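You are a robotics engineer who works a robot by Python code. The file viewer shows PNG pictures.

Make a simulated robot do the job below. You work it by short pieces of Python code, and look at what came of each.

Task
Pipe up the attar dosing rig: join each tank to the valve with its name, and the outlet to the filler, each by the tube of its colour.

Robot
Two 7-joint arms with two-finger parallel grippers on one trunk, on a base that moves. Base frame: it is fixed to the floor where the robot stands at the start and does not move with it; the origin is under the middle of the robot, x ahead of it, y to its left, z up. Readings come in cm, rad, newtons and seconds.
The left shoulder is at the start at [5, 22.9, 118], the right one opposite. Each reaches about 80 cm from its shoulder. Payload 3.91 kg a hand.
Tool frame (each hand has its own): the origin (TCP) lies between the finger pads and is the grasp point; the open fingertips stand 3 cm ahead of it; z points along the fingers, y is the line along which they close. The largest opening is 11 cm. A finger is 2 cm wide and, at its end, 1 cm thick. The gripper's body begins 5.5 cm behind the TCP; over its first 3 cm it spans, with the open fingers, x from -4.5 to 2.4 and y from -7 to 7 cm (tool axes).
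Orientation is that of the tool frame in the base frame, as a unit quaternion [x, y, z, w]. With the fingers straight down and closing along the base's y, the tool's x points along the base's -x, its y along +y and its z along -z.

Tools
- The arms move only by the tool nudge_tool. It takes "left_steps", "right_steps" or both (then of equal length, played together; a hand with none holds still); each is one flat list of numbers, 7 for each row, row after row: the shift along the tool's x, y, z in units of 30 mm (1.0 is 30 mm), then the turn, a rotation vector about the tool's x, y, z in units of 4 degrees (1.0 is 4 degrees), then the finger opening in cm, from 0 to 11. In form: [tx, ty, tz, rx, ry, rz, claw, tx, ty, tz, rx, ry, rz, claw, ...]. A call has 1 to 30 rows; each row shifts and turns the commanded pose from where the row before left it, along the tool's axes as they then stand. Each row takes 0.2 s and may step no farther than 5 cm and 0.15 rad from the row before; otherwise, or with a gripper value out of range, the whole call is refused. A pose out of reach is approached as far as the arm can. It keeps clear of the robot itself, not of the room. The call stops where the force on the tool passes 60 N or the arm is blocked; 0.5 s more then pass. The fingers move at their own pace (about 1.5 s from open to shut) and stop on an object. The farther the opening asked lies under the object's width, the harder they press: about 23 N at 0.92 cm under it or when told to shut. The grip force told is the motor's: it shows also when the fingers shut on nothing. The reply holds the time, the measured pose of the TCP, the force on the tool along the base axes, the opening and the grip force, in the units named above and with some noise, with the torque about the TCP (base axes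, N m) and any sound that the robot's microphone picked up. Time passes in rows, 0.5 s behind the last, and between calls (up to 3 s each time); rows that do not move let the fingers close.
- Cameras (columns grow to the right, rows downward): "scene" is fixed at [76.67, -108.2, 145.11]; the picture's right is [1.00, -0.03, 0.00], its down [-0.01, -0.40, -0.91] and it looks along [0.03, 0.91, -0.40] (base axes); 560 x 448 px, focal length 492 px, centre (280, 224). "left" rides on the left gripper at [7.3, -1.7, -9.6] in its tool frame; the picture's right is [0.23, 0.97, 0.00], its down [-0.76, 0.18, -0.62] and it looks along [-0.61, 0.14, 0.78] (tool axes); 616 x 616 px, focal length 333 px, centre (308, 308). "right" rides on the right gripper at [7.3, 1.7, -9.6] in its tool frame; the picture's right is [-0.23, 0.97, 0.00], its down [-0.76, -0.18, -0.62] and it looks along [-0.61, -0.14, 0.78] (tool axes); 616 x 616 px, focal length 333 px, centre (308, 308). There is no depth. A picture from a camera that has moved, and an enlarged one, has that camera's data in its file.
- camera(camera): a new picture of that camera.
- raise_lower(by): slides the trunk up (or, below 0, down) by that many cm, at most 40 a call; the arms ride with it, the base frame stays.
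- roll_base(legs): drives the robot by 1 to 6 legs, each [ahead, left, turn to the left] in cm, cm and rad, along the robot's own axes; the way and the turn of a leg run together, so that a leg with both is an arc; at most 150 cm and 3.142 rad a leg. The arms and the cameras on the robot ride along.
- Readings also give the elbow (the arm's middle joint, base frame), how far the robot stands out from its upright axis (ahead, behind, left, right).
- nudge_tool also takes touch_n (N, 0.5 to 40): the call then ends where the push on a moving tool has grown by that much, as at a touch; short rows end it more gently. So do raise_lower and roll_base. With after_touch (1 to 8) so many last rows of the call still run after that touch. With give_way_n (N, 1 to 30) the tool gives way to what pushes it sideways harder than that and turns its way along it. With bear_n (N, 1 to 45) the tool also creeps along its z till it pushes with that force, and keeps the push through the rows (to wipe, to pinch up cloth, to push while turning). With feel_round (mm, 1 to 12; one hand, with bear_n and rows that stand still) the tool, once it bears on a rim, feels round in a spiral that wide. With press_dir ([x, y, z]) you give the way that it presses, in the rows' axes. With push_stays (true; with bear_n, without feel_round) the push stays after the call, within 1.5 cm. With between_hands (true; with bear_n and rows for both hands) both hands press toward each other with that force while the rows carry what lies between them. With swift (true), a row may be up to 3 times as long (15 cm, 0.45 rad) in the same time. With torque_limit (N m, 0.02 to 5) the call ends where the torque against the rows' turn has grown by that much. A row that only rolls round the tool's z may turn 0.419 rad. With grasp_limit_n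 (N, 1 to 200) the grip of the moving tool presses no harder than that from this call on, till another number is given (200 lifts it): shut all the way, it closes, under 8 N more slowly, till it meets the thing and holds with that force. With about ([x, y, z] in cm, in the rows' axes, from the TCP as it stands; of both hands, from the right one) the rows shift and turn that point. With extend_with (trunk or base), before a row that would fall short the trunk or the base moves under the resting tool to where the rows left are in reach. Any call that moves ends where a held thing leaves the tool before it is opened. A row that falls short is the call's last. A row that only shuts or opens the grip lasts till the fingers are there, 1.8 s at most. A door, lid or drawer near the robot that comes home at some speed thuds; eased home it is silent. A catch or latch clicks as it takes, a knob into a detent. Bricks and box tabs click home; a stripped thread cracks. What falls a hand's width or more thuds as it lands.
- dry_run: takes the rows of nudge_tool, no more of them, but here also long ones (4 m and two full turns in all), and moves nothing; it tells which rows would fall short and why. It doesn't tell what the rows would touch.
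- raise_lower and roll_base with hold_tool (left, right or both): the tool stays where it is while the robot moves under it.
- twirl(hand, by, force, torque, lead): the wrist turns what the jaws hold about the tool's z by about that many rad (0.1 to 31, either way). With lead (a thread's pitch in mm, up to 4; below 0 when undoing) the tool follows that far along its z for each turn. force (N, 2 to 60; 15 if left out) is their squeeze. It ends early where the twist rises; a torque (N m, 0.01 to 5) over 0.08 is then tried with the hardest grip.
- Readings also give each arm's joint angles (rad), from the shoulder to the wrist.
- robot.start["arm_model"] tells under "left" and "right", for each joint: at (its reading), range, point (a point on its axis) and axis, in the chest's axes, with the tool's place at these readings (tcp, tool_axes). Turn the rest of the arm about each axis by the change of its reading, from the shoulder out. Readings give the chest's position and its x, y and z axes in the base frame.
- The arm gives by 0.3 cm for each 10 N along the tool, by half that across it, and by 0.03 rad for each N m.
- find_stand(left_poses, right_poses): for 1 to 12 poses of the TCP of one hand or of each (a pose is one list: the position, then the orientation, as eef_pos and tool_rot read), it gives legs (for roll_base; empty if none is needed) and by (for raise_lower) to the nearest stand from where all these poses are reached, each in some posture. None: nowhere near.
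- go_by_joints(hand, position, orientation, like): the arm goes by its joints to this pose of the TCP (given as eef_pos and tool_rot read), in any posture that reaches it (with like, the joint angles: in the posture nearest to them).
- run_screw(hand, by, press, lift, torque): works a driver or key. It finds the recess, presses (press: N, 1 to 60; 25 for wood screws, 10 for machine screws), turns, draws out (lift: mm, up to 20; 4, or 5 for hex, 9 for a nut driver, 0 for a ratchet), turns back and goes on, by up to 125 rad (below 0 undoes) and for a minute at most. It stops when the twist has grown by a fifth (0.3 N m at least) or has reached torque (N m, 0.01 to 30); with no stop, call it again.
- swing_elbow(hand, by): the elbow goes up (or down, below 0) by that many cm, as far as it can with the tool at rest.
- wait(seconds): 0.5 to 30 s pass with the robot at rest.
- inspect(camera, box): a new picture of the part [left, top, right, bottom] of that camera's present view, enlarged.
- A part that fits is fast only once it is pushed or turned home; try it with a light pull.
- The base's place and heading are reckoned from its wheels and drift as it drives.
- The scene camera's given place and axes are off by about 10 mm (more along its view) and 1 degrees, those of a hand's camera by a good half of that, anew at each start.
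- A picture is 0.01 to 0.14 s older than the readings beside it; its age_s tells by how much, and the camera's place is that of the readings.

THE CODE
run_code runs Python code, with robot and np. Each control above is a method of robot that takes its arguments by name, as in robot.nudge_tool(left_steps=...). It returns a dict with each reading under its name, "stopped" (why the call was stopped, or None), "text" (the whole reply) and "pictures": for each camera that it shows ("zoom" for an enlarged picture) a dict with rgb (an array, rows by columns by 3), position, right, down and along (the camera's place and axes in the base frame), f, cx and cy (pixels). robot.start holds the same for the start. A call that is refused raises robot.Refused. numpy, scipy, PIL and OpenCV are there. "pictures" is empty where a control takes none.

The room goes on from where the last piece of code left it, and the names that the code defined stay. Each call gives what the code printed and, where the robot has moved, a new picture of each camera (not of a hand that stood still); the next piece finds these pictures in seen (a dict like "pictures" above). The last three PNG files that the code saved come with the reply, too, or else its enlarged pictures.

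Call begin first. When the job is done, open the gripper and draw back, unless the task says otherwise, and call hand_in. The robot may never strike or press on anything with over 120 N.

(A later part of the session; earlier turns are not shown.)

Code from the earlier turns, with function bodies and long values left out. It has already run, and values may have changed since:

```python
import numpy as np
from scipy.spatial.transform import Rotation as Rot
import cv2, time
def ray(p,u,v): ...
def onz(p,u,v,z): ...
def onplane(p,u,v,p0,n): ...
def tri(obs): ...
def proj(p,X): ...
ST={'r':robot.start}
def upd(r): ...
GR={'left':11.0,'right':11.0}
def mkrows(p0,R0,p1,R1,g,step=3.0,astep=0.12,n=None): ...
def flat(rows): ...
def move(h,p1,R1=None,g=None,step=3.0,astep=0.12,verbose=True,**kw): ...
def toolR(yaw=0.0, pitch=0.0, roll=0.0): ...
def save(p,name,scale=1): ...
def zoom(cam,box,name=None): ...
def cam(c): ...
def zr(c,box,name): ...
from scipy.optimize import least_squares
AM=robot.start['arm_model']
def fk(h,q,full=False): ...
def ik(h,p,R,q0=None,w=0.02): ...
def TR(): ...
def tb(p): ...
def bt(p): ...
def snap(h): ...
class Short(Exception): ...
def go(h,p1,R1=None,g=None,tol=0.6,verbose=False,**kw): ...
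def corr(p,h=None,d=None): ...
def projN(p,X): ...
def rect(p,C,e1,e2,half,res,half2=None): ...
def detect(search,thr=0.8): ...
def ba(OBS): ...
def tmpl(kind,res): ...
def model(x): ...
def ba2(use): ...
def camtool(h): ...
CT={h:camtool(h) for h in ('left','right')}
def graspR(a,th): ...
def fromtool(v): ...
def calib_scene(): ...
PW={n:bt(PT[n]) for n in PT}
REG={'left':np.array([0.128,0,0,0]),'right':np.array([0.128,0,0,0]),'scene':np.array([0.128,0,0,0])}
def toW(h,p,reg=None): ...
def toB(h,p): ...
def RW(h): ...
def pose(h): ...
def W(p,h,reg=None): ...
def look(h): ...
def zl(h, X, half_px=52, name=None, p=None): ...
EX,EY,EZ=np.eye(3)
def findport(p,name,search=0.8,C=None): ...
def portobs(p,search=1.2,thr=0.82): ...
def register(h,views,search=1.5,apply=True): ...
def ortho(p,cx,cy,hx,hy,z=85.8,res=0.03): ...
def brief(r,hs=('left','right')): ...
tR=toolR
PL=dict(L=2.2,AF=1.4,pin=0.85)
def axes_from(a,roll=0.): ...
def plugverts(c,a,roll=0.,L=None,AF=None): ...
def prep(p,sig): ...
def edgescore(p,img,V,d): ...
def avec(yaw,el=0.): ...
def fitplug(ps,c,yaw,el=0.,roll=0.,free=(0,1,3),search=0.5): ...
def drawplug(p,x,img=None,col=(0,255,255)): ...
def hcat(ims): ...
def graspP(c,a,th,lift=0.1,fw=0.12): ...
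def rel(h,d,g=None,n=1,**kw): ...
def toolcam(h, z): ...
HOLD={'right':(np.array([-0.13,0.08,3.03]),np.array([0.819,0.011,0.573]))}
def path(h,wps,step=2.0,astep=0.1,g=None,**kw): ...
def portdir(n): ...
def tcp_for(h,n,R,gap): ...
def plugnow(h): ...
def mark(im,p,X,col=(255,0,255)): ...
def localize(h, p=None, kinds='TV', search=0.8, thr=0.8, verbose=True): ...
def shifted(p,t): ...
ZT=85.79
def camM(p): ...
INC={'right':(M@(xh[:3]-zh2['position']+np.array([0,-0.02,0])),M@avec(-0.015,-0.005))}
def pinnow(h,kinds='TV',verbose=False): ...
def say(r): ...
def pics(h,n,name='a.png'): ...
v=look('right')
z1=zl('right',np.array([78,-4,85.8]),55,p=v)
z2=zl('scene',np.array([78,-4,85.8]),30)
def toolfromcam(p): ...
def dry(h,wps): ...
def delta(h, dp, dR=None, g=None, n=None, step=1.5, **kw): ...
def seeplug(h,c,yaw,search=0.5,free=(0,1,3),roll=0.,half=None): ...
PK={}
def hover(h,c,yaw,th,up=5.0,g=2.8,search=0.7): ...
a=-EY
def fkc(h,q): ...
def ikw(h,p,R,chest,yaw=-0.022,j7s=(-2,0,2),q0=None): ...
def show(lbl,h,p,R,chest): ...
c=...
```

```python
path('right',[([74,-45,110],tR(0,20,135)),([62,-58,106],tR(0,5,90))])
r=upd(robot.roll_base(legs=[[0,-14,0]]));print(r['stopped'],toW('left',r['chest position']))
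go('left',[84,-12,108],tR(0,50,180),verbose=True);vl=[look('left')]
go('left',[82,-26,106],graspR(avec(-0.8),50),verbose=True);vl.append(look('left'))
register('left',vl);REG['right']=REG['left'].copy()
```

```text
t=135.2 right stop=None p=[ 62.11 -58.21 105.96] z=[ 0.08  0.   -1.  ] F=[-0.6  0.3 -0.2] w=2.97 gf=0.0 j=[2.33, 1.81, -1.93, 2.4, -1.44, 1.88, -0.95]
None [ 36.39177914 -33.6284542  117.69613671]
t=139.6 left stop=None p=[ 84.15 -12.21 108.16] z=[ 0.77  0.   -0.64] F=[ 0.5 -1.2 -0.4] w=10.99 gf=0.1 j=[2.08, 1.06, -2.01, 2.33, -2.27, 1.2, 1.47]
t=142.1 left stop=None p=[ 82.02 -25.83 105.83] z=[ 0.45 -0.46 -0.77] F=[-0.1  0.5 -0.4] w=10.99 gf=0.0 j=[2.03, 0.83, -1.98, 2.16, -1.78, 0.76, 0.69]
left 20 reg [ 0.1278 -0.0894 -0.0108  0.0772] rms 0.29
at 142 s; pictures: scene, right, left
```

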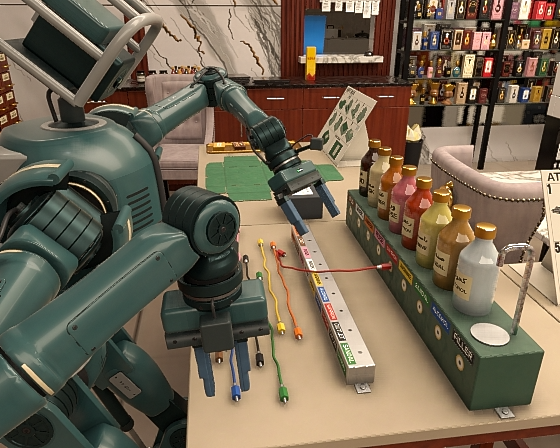

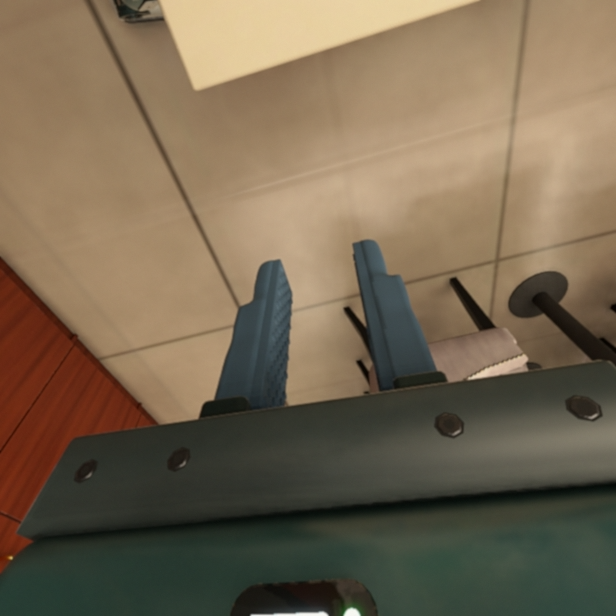

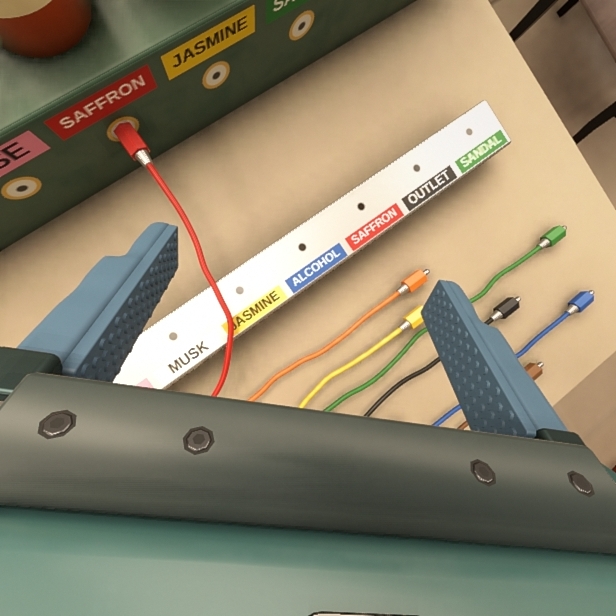

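```python
im=hover('left',[73.6,-37.2,ZT],-np.pi/2,50,g=2.6);save(im,'a.png')
```

```text
t=144.5 left stop=None p=[ 73.36 -35.45  93.1 ] z=[ 0.   -0.64 -0.77] F=[-0.2 -0.7  0.1] w=2.57 gf=0.0 j=[1.68, 0.57, -2.06, 2.04, -1.57, 0.45, -0.16]
plug [ 73.582 -37.191  85.79   -1.564] 7.28
at 145 s; pictures: scene, left, a.png
```

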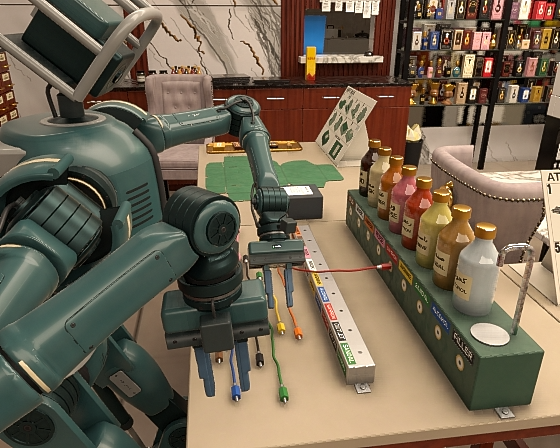

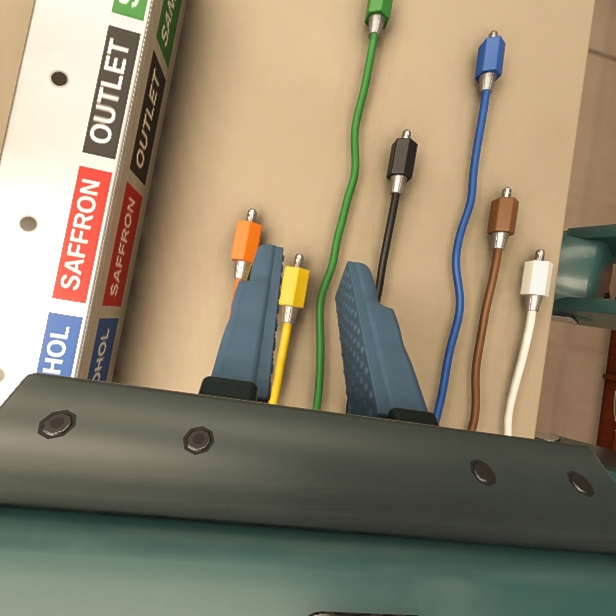

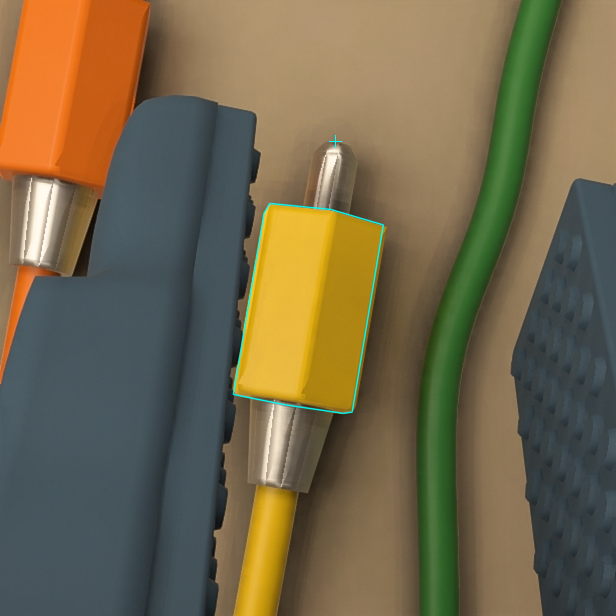

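```python
def align(h,up,fw=0.12):
    # put the hand 'up' above the grasp pose, using the plug as seen in the camera
    k=PK[h];x=k['x'];a=avec(x[3]);tp,tR_=toolfromcam(k['z'])
    Rg=graspR(a,k['th']);Pg=graspP(x[:3],a,k['th'],fw=fw)
    return delta(h,Pg+[0,0,up]-tp,Rg*tR_.inv())
def down(h,dist,tn=3):
    r=delta(h,[0,0,-dist],n=max(2,int(dist/0.25)),touch_n=tn);return r
h='left'
r=align(h,3.0);r=delta(h,[0,-3.7,0],g=0.3);r=delta(h,[0,0,0],n=1)
r=down(h,3.0);brief(r,[h])
z1=look(h)
r=delta(h,[-2.2,0,0],n=5,touch_n=6);brief(r,[h]);r=delta(h,[0.5,0,0]);r=delta(h,[0,0,3.0])
im=hover(h,PK[h]['x'][:3],PK[h]['x'][3],50,up=2.5,g=2.6,search=0.4);save(hcat([z1['rgb'],im]),'a.png')
```

```text
t=149.4 left stop=None p=[ 73.65 -39.01  88.12] z=[ 0.01 -0.64 -0.76] F=[-0.6  0.7 -0.3] w=0.39 gf=0.0 j=[1.58, 0.42, -2.1, 1.91, -1.76, 0.38, 0.01]
t=150.7 left stop=None p=[ 71.59 -39.03  88.05] z=[ 0.01 -0.64 -0.77] F=[-0.4 -0.   0.4] w=0.39 gf=0.0 j=[1.54, 0.44, -2.07, 1.99, -1.94, 0.42, 0.16]
t=153.2 left stop=None p=[ 73.75 -35.53  90.71] z=[ 0.01 -0.64 -0.76] F=[-1.4  1.   0.2] w=2.6 gf=0.0 j=[1.67, 0.53, -2.13, 2.01, -1.62, 0.37, -0.13]
plug [ 73.531 -37.224  85.79   -1.567] 7.04
at 153 s; pictures: scene, left, a.png
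```

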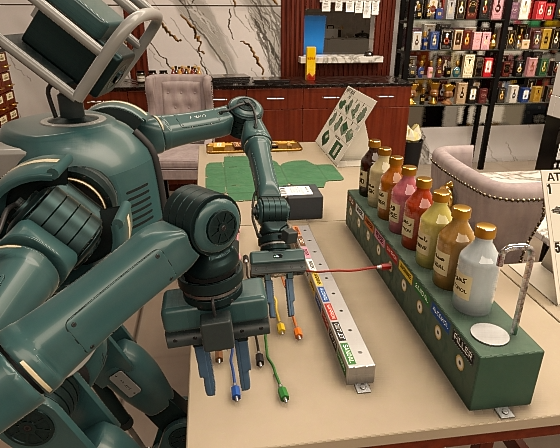

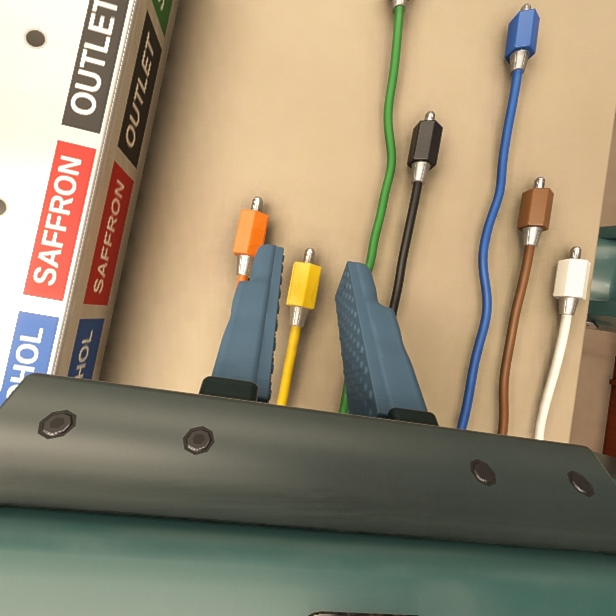

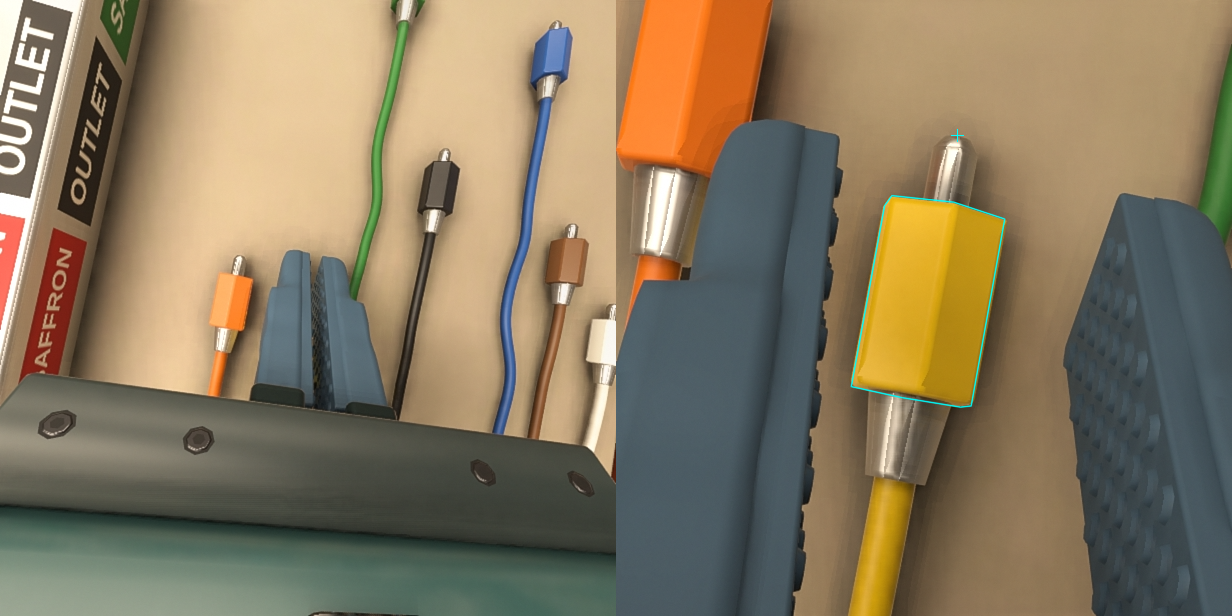

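```python
def grab(h,fw=0.12,extra=0.15):
    k=PK[h]
    align(h,1.2,fw=fw)
    r=down(h,1.2+extra);brief(r,[h])
    if r['stopped'] and pose(h)[0][2]>graspP(k['x'][:3],EX,k['th'])[2]+0.25: print('stopped high!');raise Short('high')
    r=delta(h,[0,0,0.12],n=1)
    return r
def close(h):
    r=delta(h,[0,0,0],g=0.0,n=1);r=upd(robot.wait(seconds=0.5));brief(r,[h]);say(r)
    return inhand(h,PK[h]['x'][:3],PK[h]['x'][3])
def inhand(h,c,yaw,table=True):
    p=look(h);z=W(zoom(h,[250,195,390,335] if h=='right' else [226,195,366,335]),h)
    tp,tR_=toolfromcam(z)
    x1,s1=fitplug([z],c,yaw,search=0.4)
    x2,s2=fitplug([z],x1[:3],x1[3],free=(0,1,2,3),search=0.15)
    a=tR_.inv().apply(avec(x2[3]))
    print('z by size %.2f'%x2[2],'in tool',tR_.inv().apply(x1[:3]-tp).round(2),tR_.inv().apply(x2[:3]-tp).round(2),a.round(3),round(s2,2))
    c=(x1[:3]+x2[:3])/2;a[1]*=0.3;a/=np.linalg.norm(a)
    HOLD[h]=(tR_.inv().apply(c-tp),a)
    INC[h]=(camM(z)@(c-z['position']),camM(z)@tR_.apply(a))
    return drawplug(z,x2)
grab(h);z1=look(h);save(z1,'b.png')
```

```text
t=155.1 left stop=None p=[ 73.61 -35.37  87.82] z=[-0.01 -0.64 -0.77] F=[0.  0.9 1.2] w=2.59 gf=0.1 j=[1.61, 0.51, -2.15, 1.96, -1.65, 0.35, -0.15]
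at 156 s; pictures: scene, left, b.png
```

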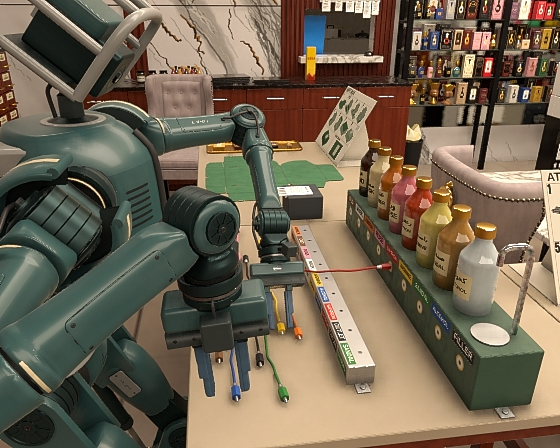

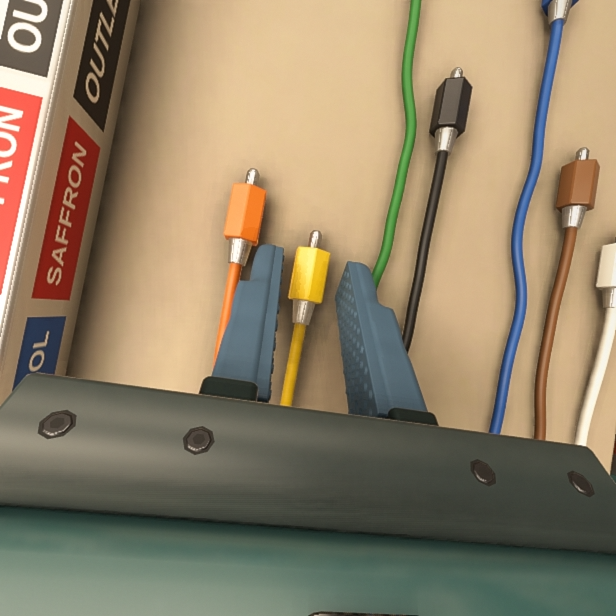

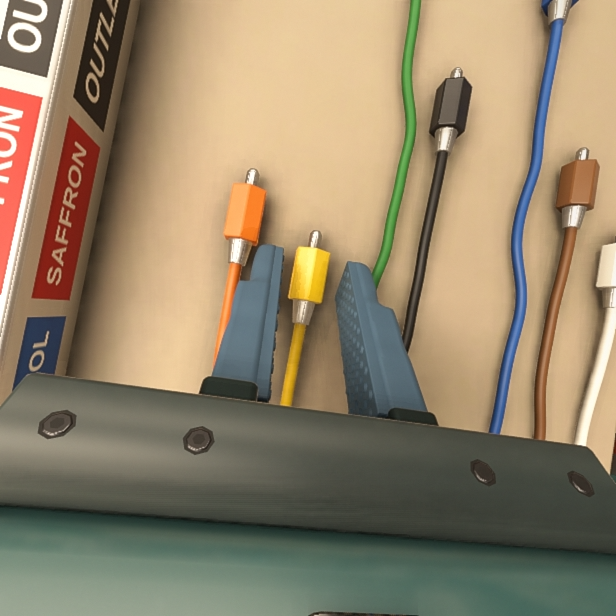

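```python
im=close(h);save(im,'a.png')
```

```text
t=156.9 left stop=None p=[ 73.7  -35.32  87.99] z=[-0.01 -0.64 -0.77] F=[-0.8  0.3  0. ] w=1.46 gf=23.2 j=[1.61, 0.52, -2.15, 1.96, -1.64, 0.35, -0.16]
z by size 84.90 in tool [-0.08 -0.01  2.81] [-0.5   0.16  3.62] [ 0.767 -0.044  0.64 ] 6.06
at 157 s; pictures: scene, left, a.png
```

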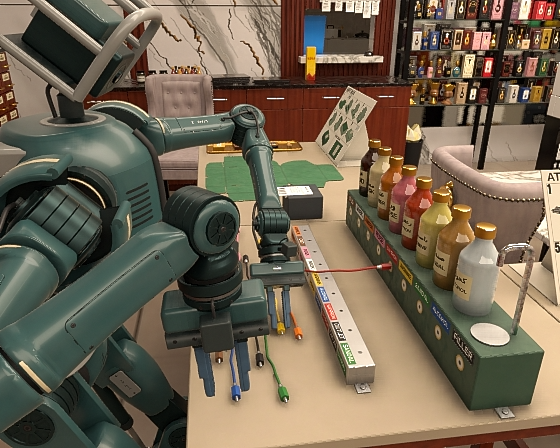

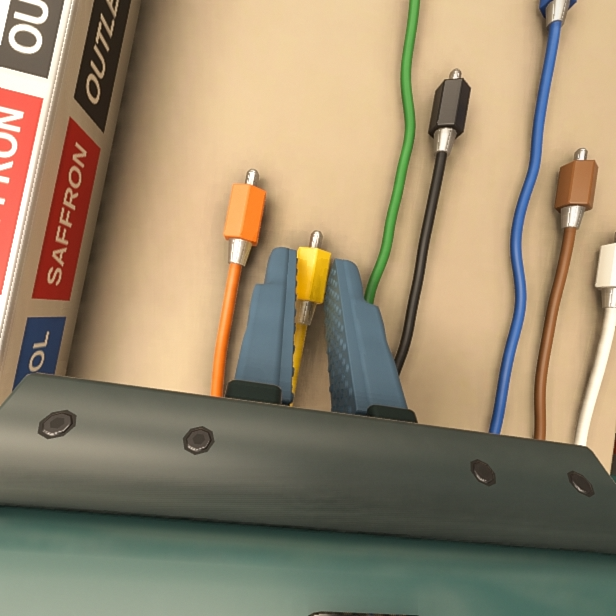

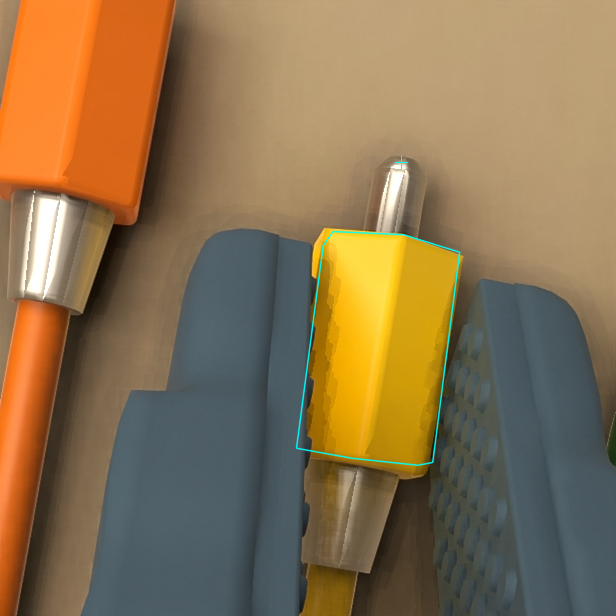

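```python
def inhand(h,c,yaw=None):
    z=W(zoom(h,[250,195,390,335] if h=='right' else [226,195,366,335]),h)
    tp,tR_=toolfromcam(z);az=tR_.apply(EZ);yaw=np.arctan2(az[1],az[0])
    x1,s1=fitplug([z],c,yaw,free=(0,1),search=0.25)
    a=tR_.inv().apply(avec(yaw));c=x1[:3]
    print('in tool',tR_.inv().apply(c-tp).round(2),a.round(3),round(s1,2))
    HOLD[h]=(tR_.inv().apply(c-tp),a)
    INC[h]=(camM(z)@(c-z['position']),camM(z)@tR_.apply(a))
    return drawplug(z,x1)
im=inhand(h,PK[h]['x'][:3]);save(im,'a.png')
p,R=pose(h)
path(h,[(p+[0,0,3],None),(p+[2,-10,4],None),(p+[3,-22,5],None)],step=2)
```

```text
in tool [-0.08 -0.    2.81] [0.768 0.007 0.641] 5.36
t=160.4 left stop=None p=[ 76.6  -57.42  92.87] z=[ 0.   -0.64 -0.77] F=[-0.5  0.5 -0.4] w=1.46 gf=23.3 j=[1.55, -0.11, -1.89, 1.37, -1.43, 0.56, -0.13]
at 160 s; pictures: scene, left, a.png
```

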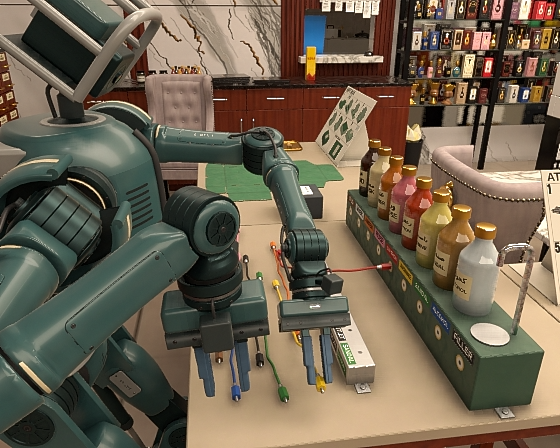

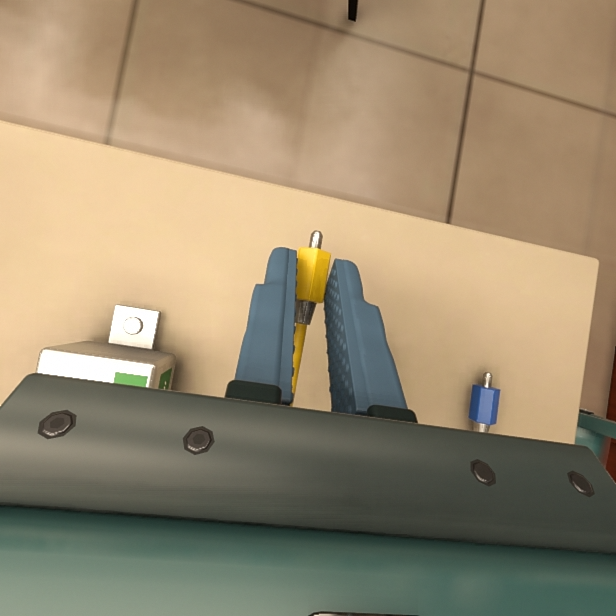

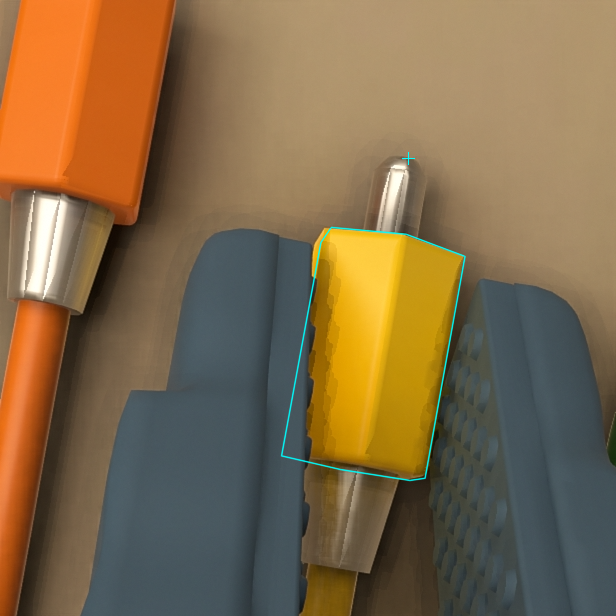

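```python
def refit(h,free=(0,1,3),search=0.1):
    # refit held plug in the tool frame, keeping its height below the camera
    z=W(zoom(h,[250,195,390,335] if h=='right' else [226,195,366,335]),h)
    tp,tR_=toolfromcam(z);c,a=HOLD[h]
    th=np.arctan2(a[0],a[2]);Rv=graspR(EX,np.degrees(th))
    q=dict(z);T=Rv*tR_.inv();q['position']=T.apply(z['position']-tp)
    for k in('right','down','along'):q[k]=T.apply(z[k])
    aw=Rv.apply(a);x,s=fitplug([q],Rv.apply(c),np.arctan2(aw[1],aw[0]),free=free,search=search)
    c2=Rv.inv().apply(x[:3]);a2=Rv.inv().apply(avec(x[3]))
    print('refit',c2.round(2),a2.round(3),'moved',(c2-c).round(2),round(s,2))
    HOLD[h]=(c2,a2);INC[h]=(camM(q)@(x[:3]-q['position']),camM(q)@avec(x[3]))
    return drawplug(q,x)
def rackR(h):
    a=HOLD[h][1];return graspR(avec(np.arcsin(a[1])*0.7),np.degrees(np.arctan2(a[0],a[2])))
im=refit(h);n='T_JASMINE';Ri=rackR(h);print(Ri.apply(HOLD[h][1]))
path(h,[([80,-54,102],graspR(avec(-1.1),50)),([88,-42,102],graspR(avec(-0.4),50)),([90,-33,99],Ri),(tcp_for(h,n,Ri,3),Ri),(tcp_for(h,n,Ri,1.0),Ri)],step=2)
robot.wait(seconds=0.5)
tip,a,pf=pinnow(h,verbose=True);print(tip-PW[n],a)
zs=zl('scene',PW[n]-EX*1.5,28);zh=zl(h,tip,70,p=pf)
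save(hcat([im,zh['rgb'],mark(zs['rgb'].copy(),zs,tip)]),'a.png')
```

```text
refit [-0.08 -0.01  2.81] [ 0.768 -0.013  0.641] moved [ 0.   -0.01  0.  ] 4.94
[ 0.99999206  0.00398496 -0.        ]
t=165.6 left stop=None p=[ 95.97 -32.69  93.17] z=[ 0.64 -0.01 -0.77] F=[-0.1 -0.1  0. ] w=1.46 gf=22.8 j=[1.76, 0.14, -2.18, 1.46, -2.12, 0.93, 1.68]
loc ['T_JASMINE', 'T_SANDAL'] [-0.03  0.05  0.02] 0.02
[-0.90634242  0.00964023  0.00267824] [ 0.99999861  0.00118886 -0.00117292]
at 166 s; pictures: scene, left, a.png
```

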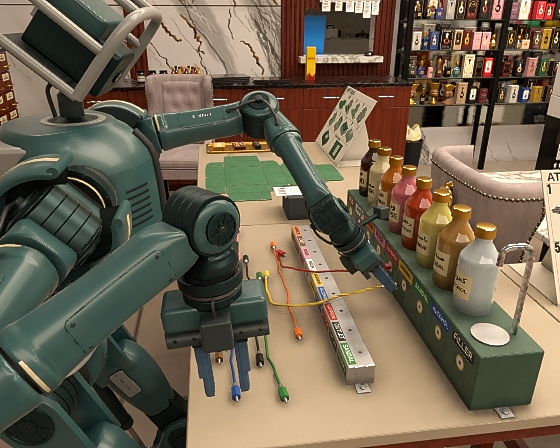

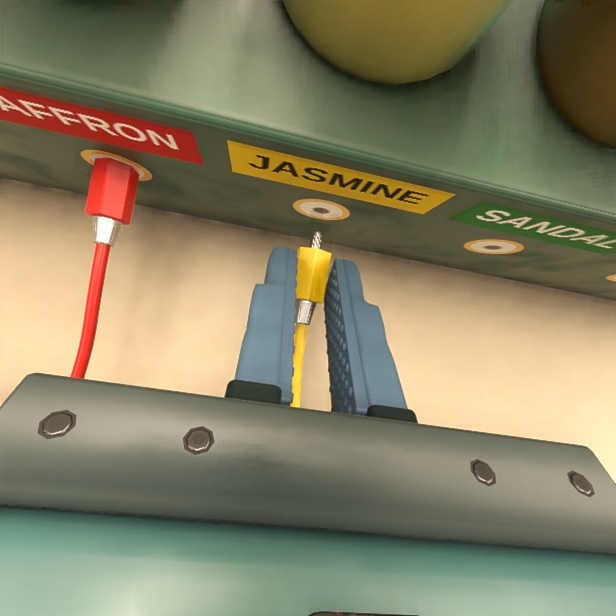

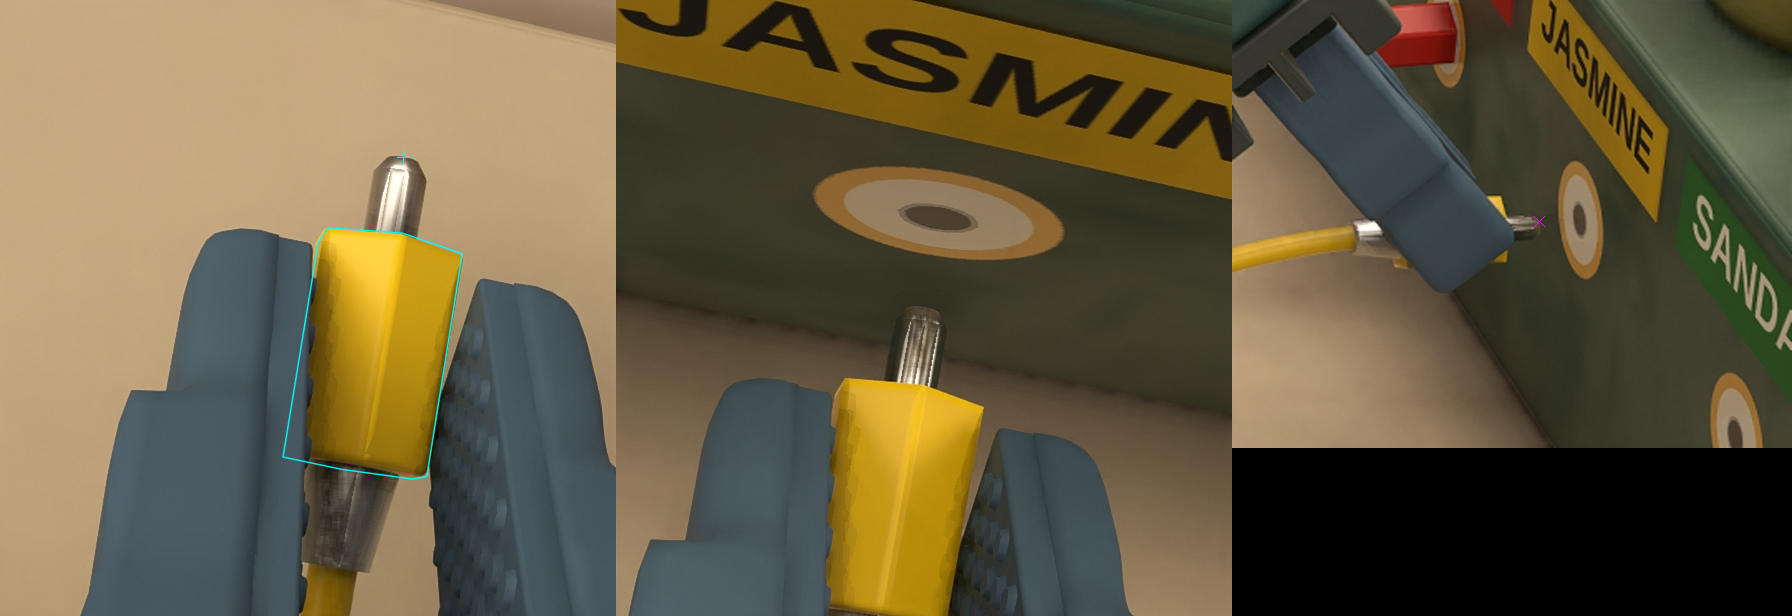

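```python
DONE={}
def force(h,r=None):
    r=r or ST['r'];return RW(h).apply(r[h+'_force'])
def push(h,n,gap,lim=20,over=0.7):
    d=portdir(n);L=gap+PL['pin']+over
    p0=pose(h)[0]
    r=delta(h,d*L,n=int(L/0.1),touch_n=lim);snap='snap' in r['text']
    print('travel %.2f (seat at %.2f) F=%s'%((pose(h)[0]-p0)@d,gap+PL['pin'],force(h).round(1)));say(r)
    return snap
def pulltest(h,n,F=4.0):
    d=portdir(n)
    r=upd(robot.wait(seconds=0.5));f=-force(h)@d
    r=delta(h,-d*max(f,0)*0.042,n=3);r=upd(robot.wait(seconds=0.5));f=-force(h)@d;p0=pose(h)[0]
    r=delta(h,-d*np.clip((F+f)*0.045,0.05,0.4),n=3);say(r);r=upd(robot.wait(seconds=0.6));f2=force(h)@d
    print('pull %.1f N, moved %.2f'%(f2,-(pose(h)[0]-p0)@d))
    ok=f2>2 and -(pose(h)[0]-p0)@d<0.15
    r=delta(h,d*max(f2,0)*0.05,n=2);say(r)
    return ok
def release(h,g=3.0):
    r=delta(h,[0,0,0],g=g,n=1);say(r);r=delta(h,[0,0,0],n=1);say(r)
r=delta(h,[0.4,-0.01,0.15],n=2)
if push(h,n,0.5):
    ok=pulltest(h,n);print(ok)
pics(h,n)
```

```text
travel 1.47 (seat at 1.42) F=[-13.9   2.2  -1. ]
  >> heard: snap
pull 3.5 N, moved 0.01
True
at 175 s; pictures: scene, left, a.png
```

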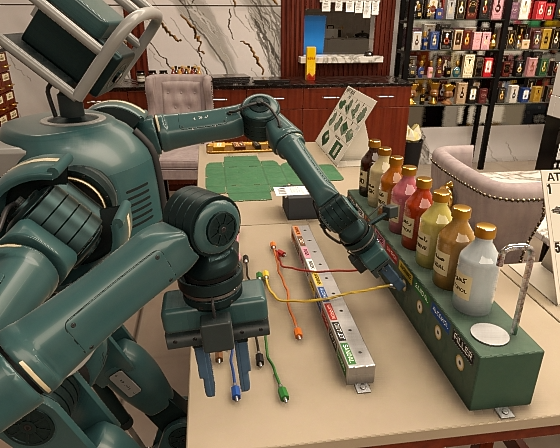

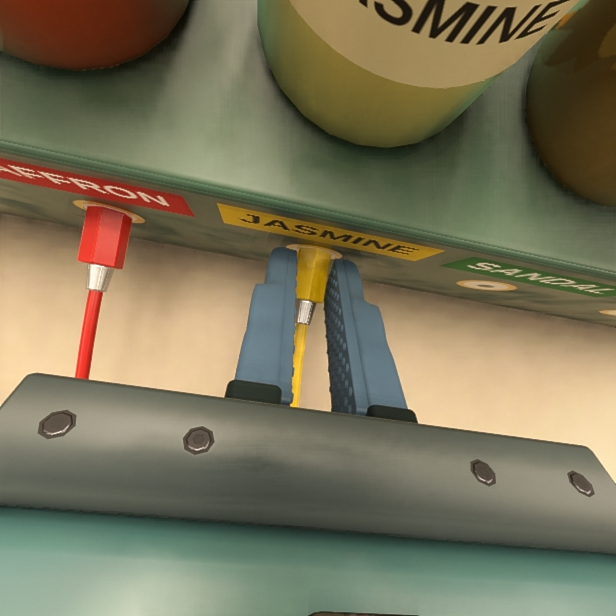

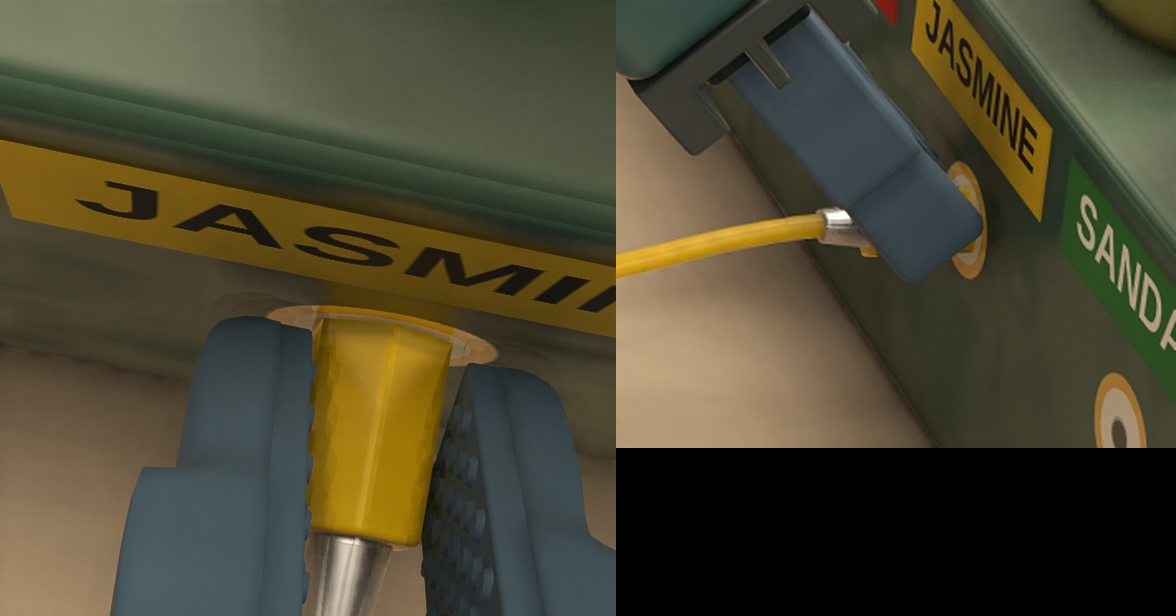

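```python
DONE[n]=1
def leave_rack(h):
    release(h);p,R=pose(h)
    path(h,[(p+[-1.5,0,3],None),(p+[-8,0,12],None)],step=1.5)
leave_rack(h)
go('left',[76,-24,110],graspR(avec(-0.5),50),g=8,verbose=True)
v=look('left');save(ortho(v,78,-28,24,28,res=0.055),'a.png')
```

```text
t=179.3 left stop=None p=[ 89.86 -32.69 105.39] z=[ 0.64 -0.01 -0.77] F=[ 0.1 -0.  -0.8] w=2.99 gf=0.1 j=[2.05, 0.25, -2.05, 1.78, -1.91, 1.11, 1.67]
t=181.0 left stop=None p=[ 75.75 -23.98 109.98] z=[ 0.56 -0.31 -0.76] F=[-0.6  0.2 -0.1] w=7.97 gf=0.1 j=[2.31, 0.84, -2.06, 2.43, -1.87, 0.95, 1.26]
at 181 s; pictures: scene, left, a.png
```

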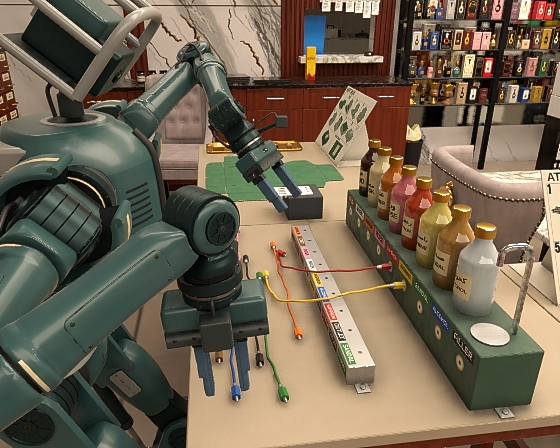

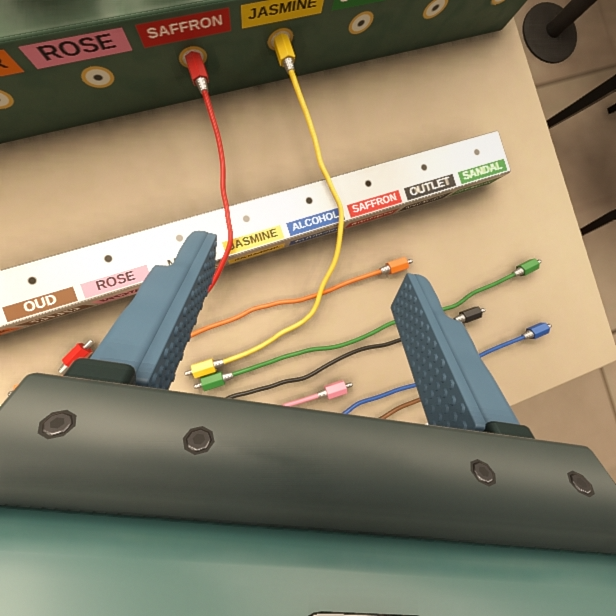

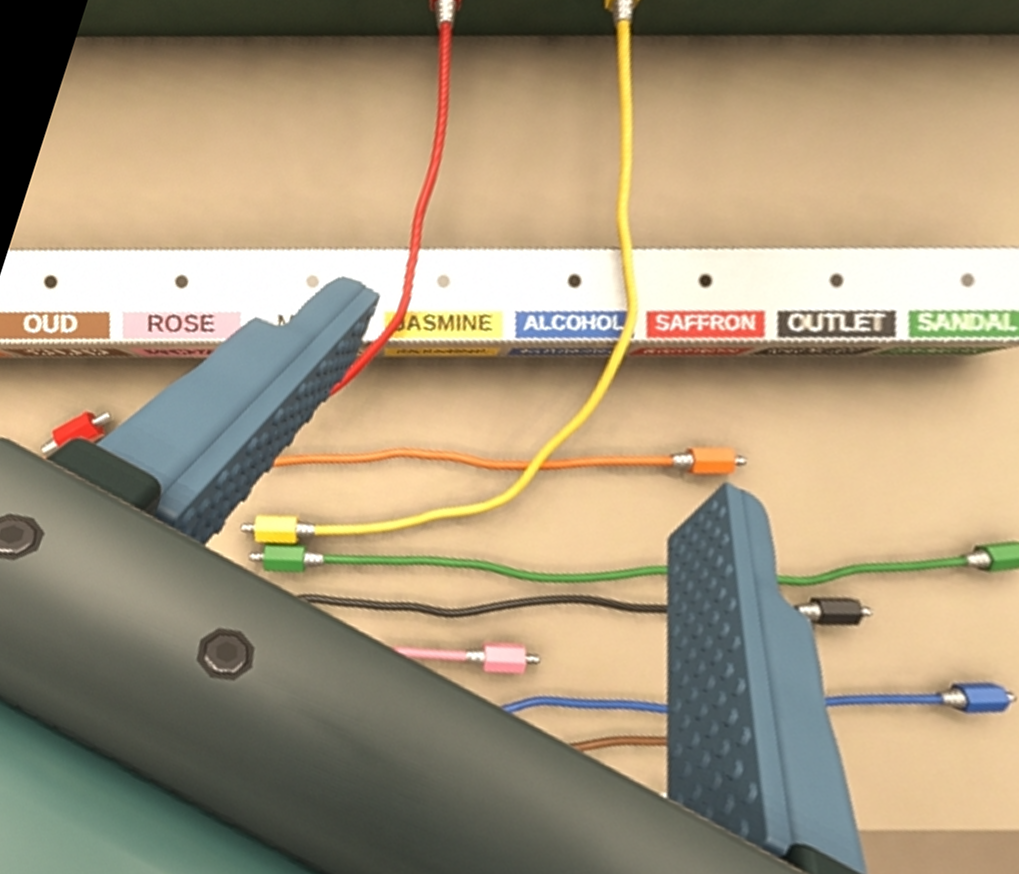

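```python
go('left',[76,-44,104],graspR(-EY,50),g=2.8)
im=hover('left',[71.4,-55.3,ZT],-np.pi/2+0.08,50,g=2.8,up=3.5);save(im,'a.png')
```

```text
t=185.4 left stop=None p=[ 71.36 -53.63  91.59] z=[ 0.05 -0.64 -0.77] F=[ 0.1  0.3 -0.1] w=2.78 gf=0.0 j=[1.7, -0.06, -2.07, 1.7, -1.9, 0.4, 0.56]
plug [ 71.306 -55.458  85.79   -1.461] 5.09
at 185 s; pictures: scene, left, a.png
```

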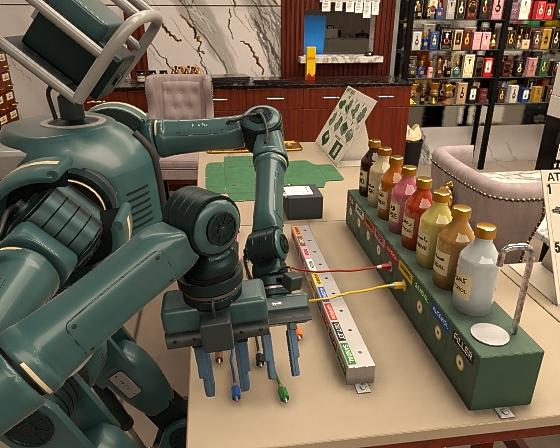

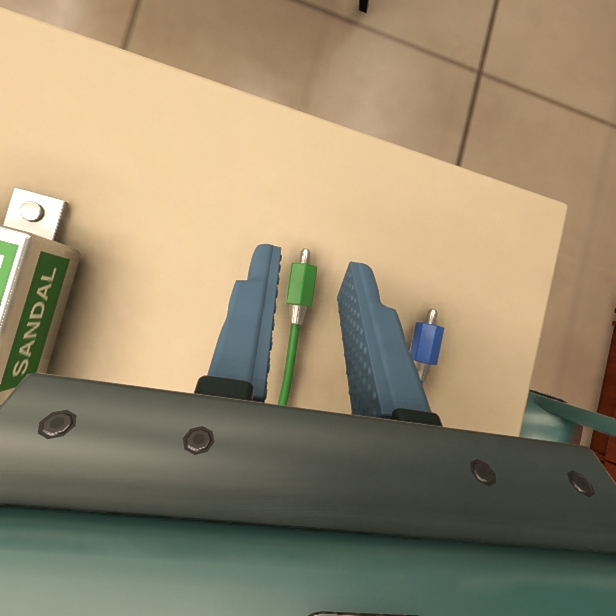

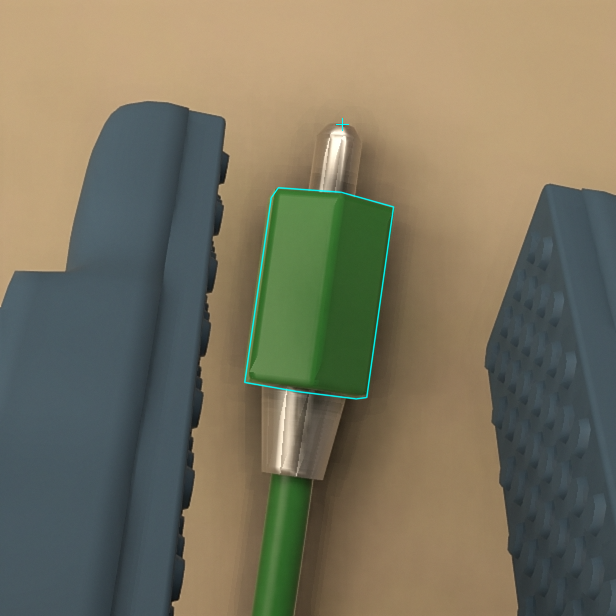

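```python
go('right',[58,-86,108])
def take(h,fw=0.12,roll=None):
    grab(h,fw=fw)
    k=PK[h];z=W(zoom(h,[250,195,390,335] if h=='right' else [226,195,366,335]),h);tp,tR_=toolfromcam(z)
    x1,s1=fitplug([z],k['x'][:3],k['x'][3],roll=k['x'][5],search=0.35)
    x2,s2=fitplug([z],x1[:3],x1[3],roll=x1[5],free=(0,1,2,3),search=0.1)
    print('open: z by size %.2f'%x2[2],'tcp z %.2f / %.2f'%(tp[2],pose(h)[0][2]),'in tool',tR_.inv().apply(x1[:3]-tp).round(2),tR_.inv().apply(avec(x1[3])).round(3),round(s1,2))
    im1=drawplug(z,x2)
    r=delta(h,[0,0,0],g=0.0,n=1);r=upd(robot.wait(seconds=0.5));brief(r,[h]);say(r)
    k['zsize']=x2[2]
    inhand(h,x1[:3]);im2=refit(h)
    return hcat([im1,im2])
h='left';im=take(h);save(im,'a.png')
assert 1.2<ST['r'][h+'_gripper_width']<1.7
p,R=pose(h)
path(h,[(p+[0,0,3],None),(p+[1,-12,4],None)],step=2)
```

```text
t=189.3 left stop=None p=[ 71.25 -53.7   87.9 ] z=[ 0.07 -0.64 -0.76] F=[ 0.4 -0.2  0.2] w=2.78 gf=0.0 j=[1.56, -0.06, -2.07, 1.66, -2.1, 0.44, 0.68]
open: z by size 85.58 tcp z 88.07 / 88.18 in tool [-0.2  -0.06  2.81] [0.764 0.007 0.645] 5.28
t=191.2 left stop=None p=[ 71.13 -53.54  88.19] z=[ 0.07 -0.64 -0.76] F=[-0.9  0.   0.3] w=1.47 gf=22.7 j=[1.57, -0.06, -2.07, 1.66, -2.1, 0.44, 0.68]
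in tool [-0.2  -0.02  2.82] [ 0.764 -0.     0.645] 4.03
refit [-0.17  0.08  2.84] [ 0.758 -0.125  0.64 ] moved [0.03 0.1  0.03] 4.24
t=193.5 left stop=None p=[ 71.99 -65.61  92.31] z=[ 0.07 -0.64 -0.76] F=[-0.1 -1.1 -0.8] w=1.47 gf=23.2 j=[1.52, -0.39, -1.92, 1.21, -1.68, 0.56, 0.28]
at 194 s; pictures: scene, right, left, a.png
```

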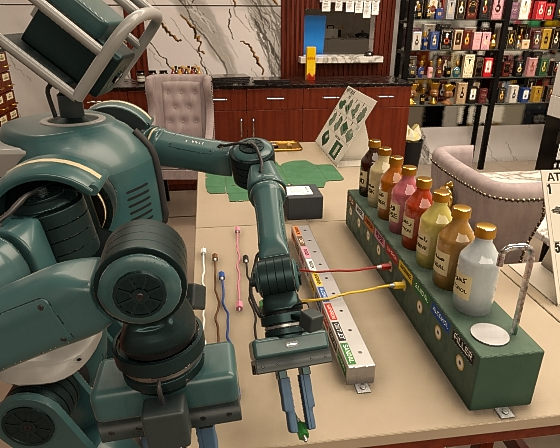

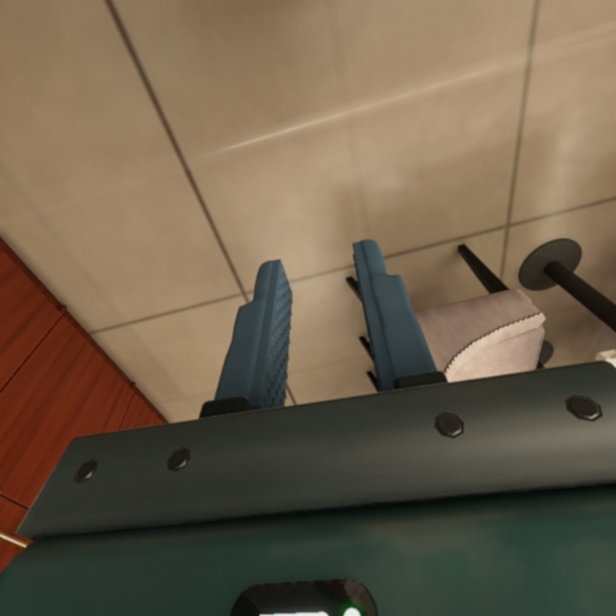

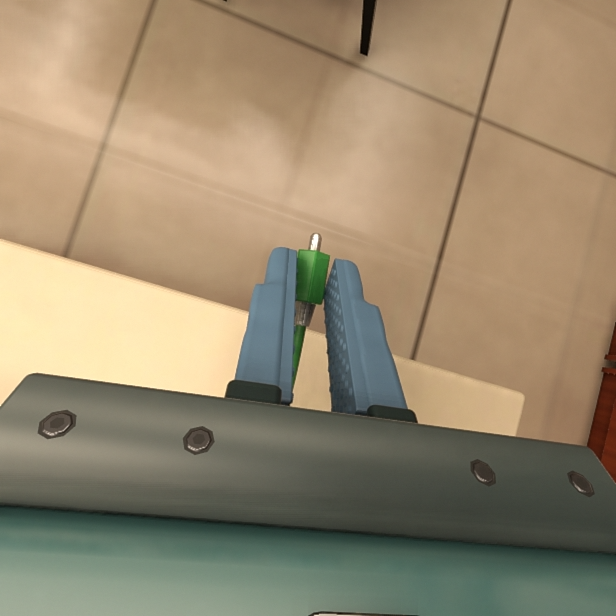

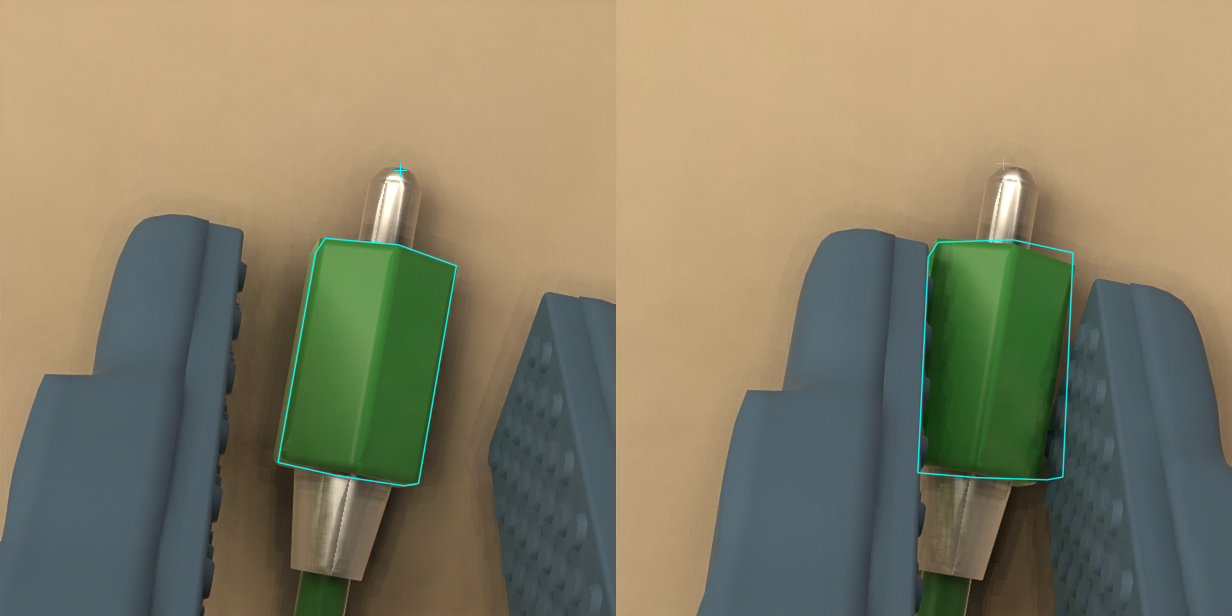

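```python
YC={'left':(-0.015,-0.02),'right':(0.05,0.01)};DB={'left':0.15,'right':0.0}
def sethold(h,ct,th):
    c=corr(CT[h],h);M=camM(c);ct=np.array(ct,float)
    v=ct-c['position'];ct=ct+v/np.linalg.norm(v)*DB[h]*1.0
    ct[1]=YC[h][0]+(v[1]/np.linalg.norm(v)*DB[h])
    t=np.radians(th);a=np.array([np.sin(t),YC[h][1],np.cos(t)]);a/=np.linalg.norm(a)
    HOLD[h]=(ct,a);INC[h]=(M@(ct-c['position']),M@a)
def showhold(h):
    z=W(zoom(h,[250,195,390,335] if h=='right' else [226,195,366,335]),h)
    tp,tR_=toolfromcam(z);c,a=HOLD[h]
    Rv=graspR(EX,np.degrees(np.arctan2(a[0],a[2])));q=dict(z);T=Rv*tR_.inv();q['position']=T.apply(z['position']-tp)
    for k in('right','down','along'):q[k]=T.apply(z[k])
    aw=Rv.apply(a);x=np.array([*Rv.apply(c),np.arctan2(aw[1],aw[0]),0,0,PL['L'],PL['AF']])
    return drawplug(q,x)
def take(h,fw=0.12):
    grab(h,fw=fw)
    k=PK[h];z=W(zoom(h,[250,195,390,335] if h=='right' else [226,195,366,335]),h);tp,tR_=toolfromcam(z)
    x1,s1=fitplug([z],k['x'][:3],k['x'][3],roll=k['x'][5],search=0.35)
    x2,s2=fitplug([z],x1[:3],x1[3],roll=x1[5],free=(0,1,2,3),search=0.1)
    ct=tR_.inv().apply(x1[:3]-tp)
    print('open: z by size %.2f'%x2[2],'tcp z %.2f / %.2f'%(tp[2],pose(h)[0][2]),'in tool',ct.round(2),tR_.inv().apply(avec(x1[3])).round(3),round(s1,2))
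    im1=drawplug(z,x1)
    r=delta(h,[0,0,0],g=0.0,n=1);r=upd(robot.wait(seconds=0.5));brief(r,[h]);say(r)
    sethold(h,ct,k['th'])
    return hcat([im1,showhold(h)])
def rackR(h):
    a=HOLD[h][1];return graspR(avec(np.arcsin(a[1])*0.7),np.degrees(np.arctan2(a[0],a[2])))
def check(h,n,name='a.png'):
    robot.wait(seconds=0.5)
    tip,a,pf=pinnow(h,verbose=True);print('tip-port',(tip-PW[n]).round(2),a.round(3))
    zs=zl('scene',PW[n]-portdir(n)*1.5,28);zh=zl(h,tip,70,p=pf)
    save(hcat([mark(zh['rgb'].copy(),zh,tip,(0,255,255)),mark(zs['rgb'].copy(),zs,tip)]),name,1.2)
    CK.update(tip=tip,zs=zs,zh=zh,n=n);return tip
CK={}
sethold(h,[-0.2,-0.06,2.81],50);save(showhold(h),'b.png')
n='T_SANDAL';Ri=rackR(h)
path(h,[([78,-60,102],graspR(avec(-1.1),50)),([87,-48,102],graspR(avec(-0.4),50)),([90,-41,99],Ri),(tcp_for(h,n,Ri,3),Ri),(tcp_for(h,n,Ri,1.0),Ri)],step=2)
tip=check(h,n)
```

```text
t=199.1 left stop=None p=[ 96.07 -41.01  93.38] z=[ 0.65 -0.01 -0.76] F=[-0.  -0.1 -0.7] w=1.47 gf=23.1 j=[1.66, -0.08, -2.07, 1.22, -2.08, 1.01, 1.6]
loc ['T_SANDAL', 'T_ALCOHOL'] [0.11 0.11 0.11] 0.12
tip-port [-0.78 -0.06 -0.07] [1.    0.004 0.005]
at 200 s; pictures: scene, left, b.png, a.png
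```

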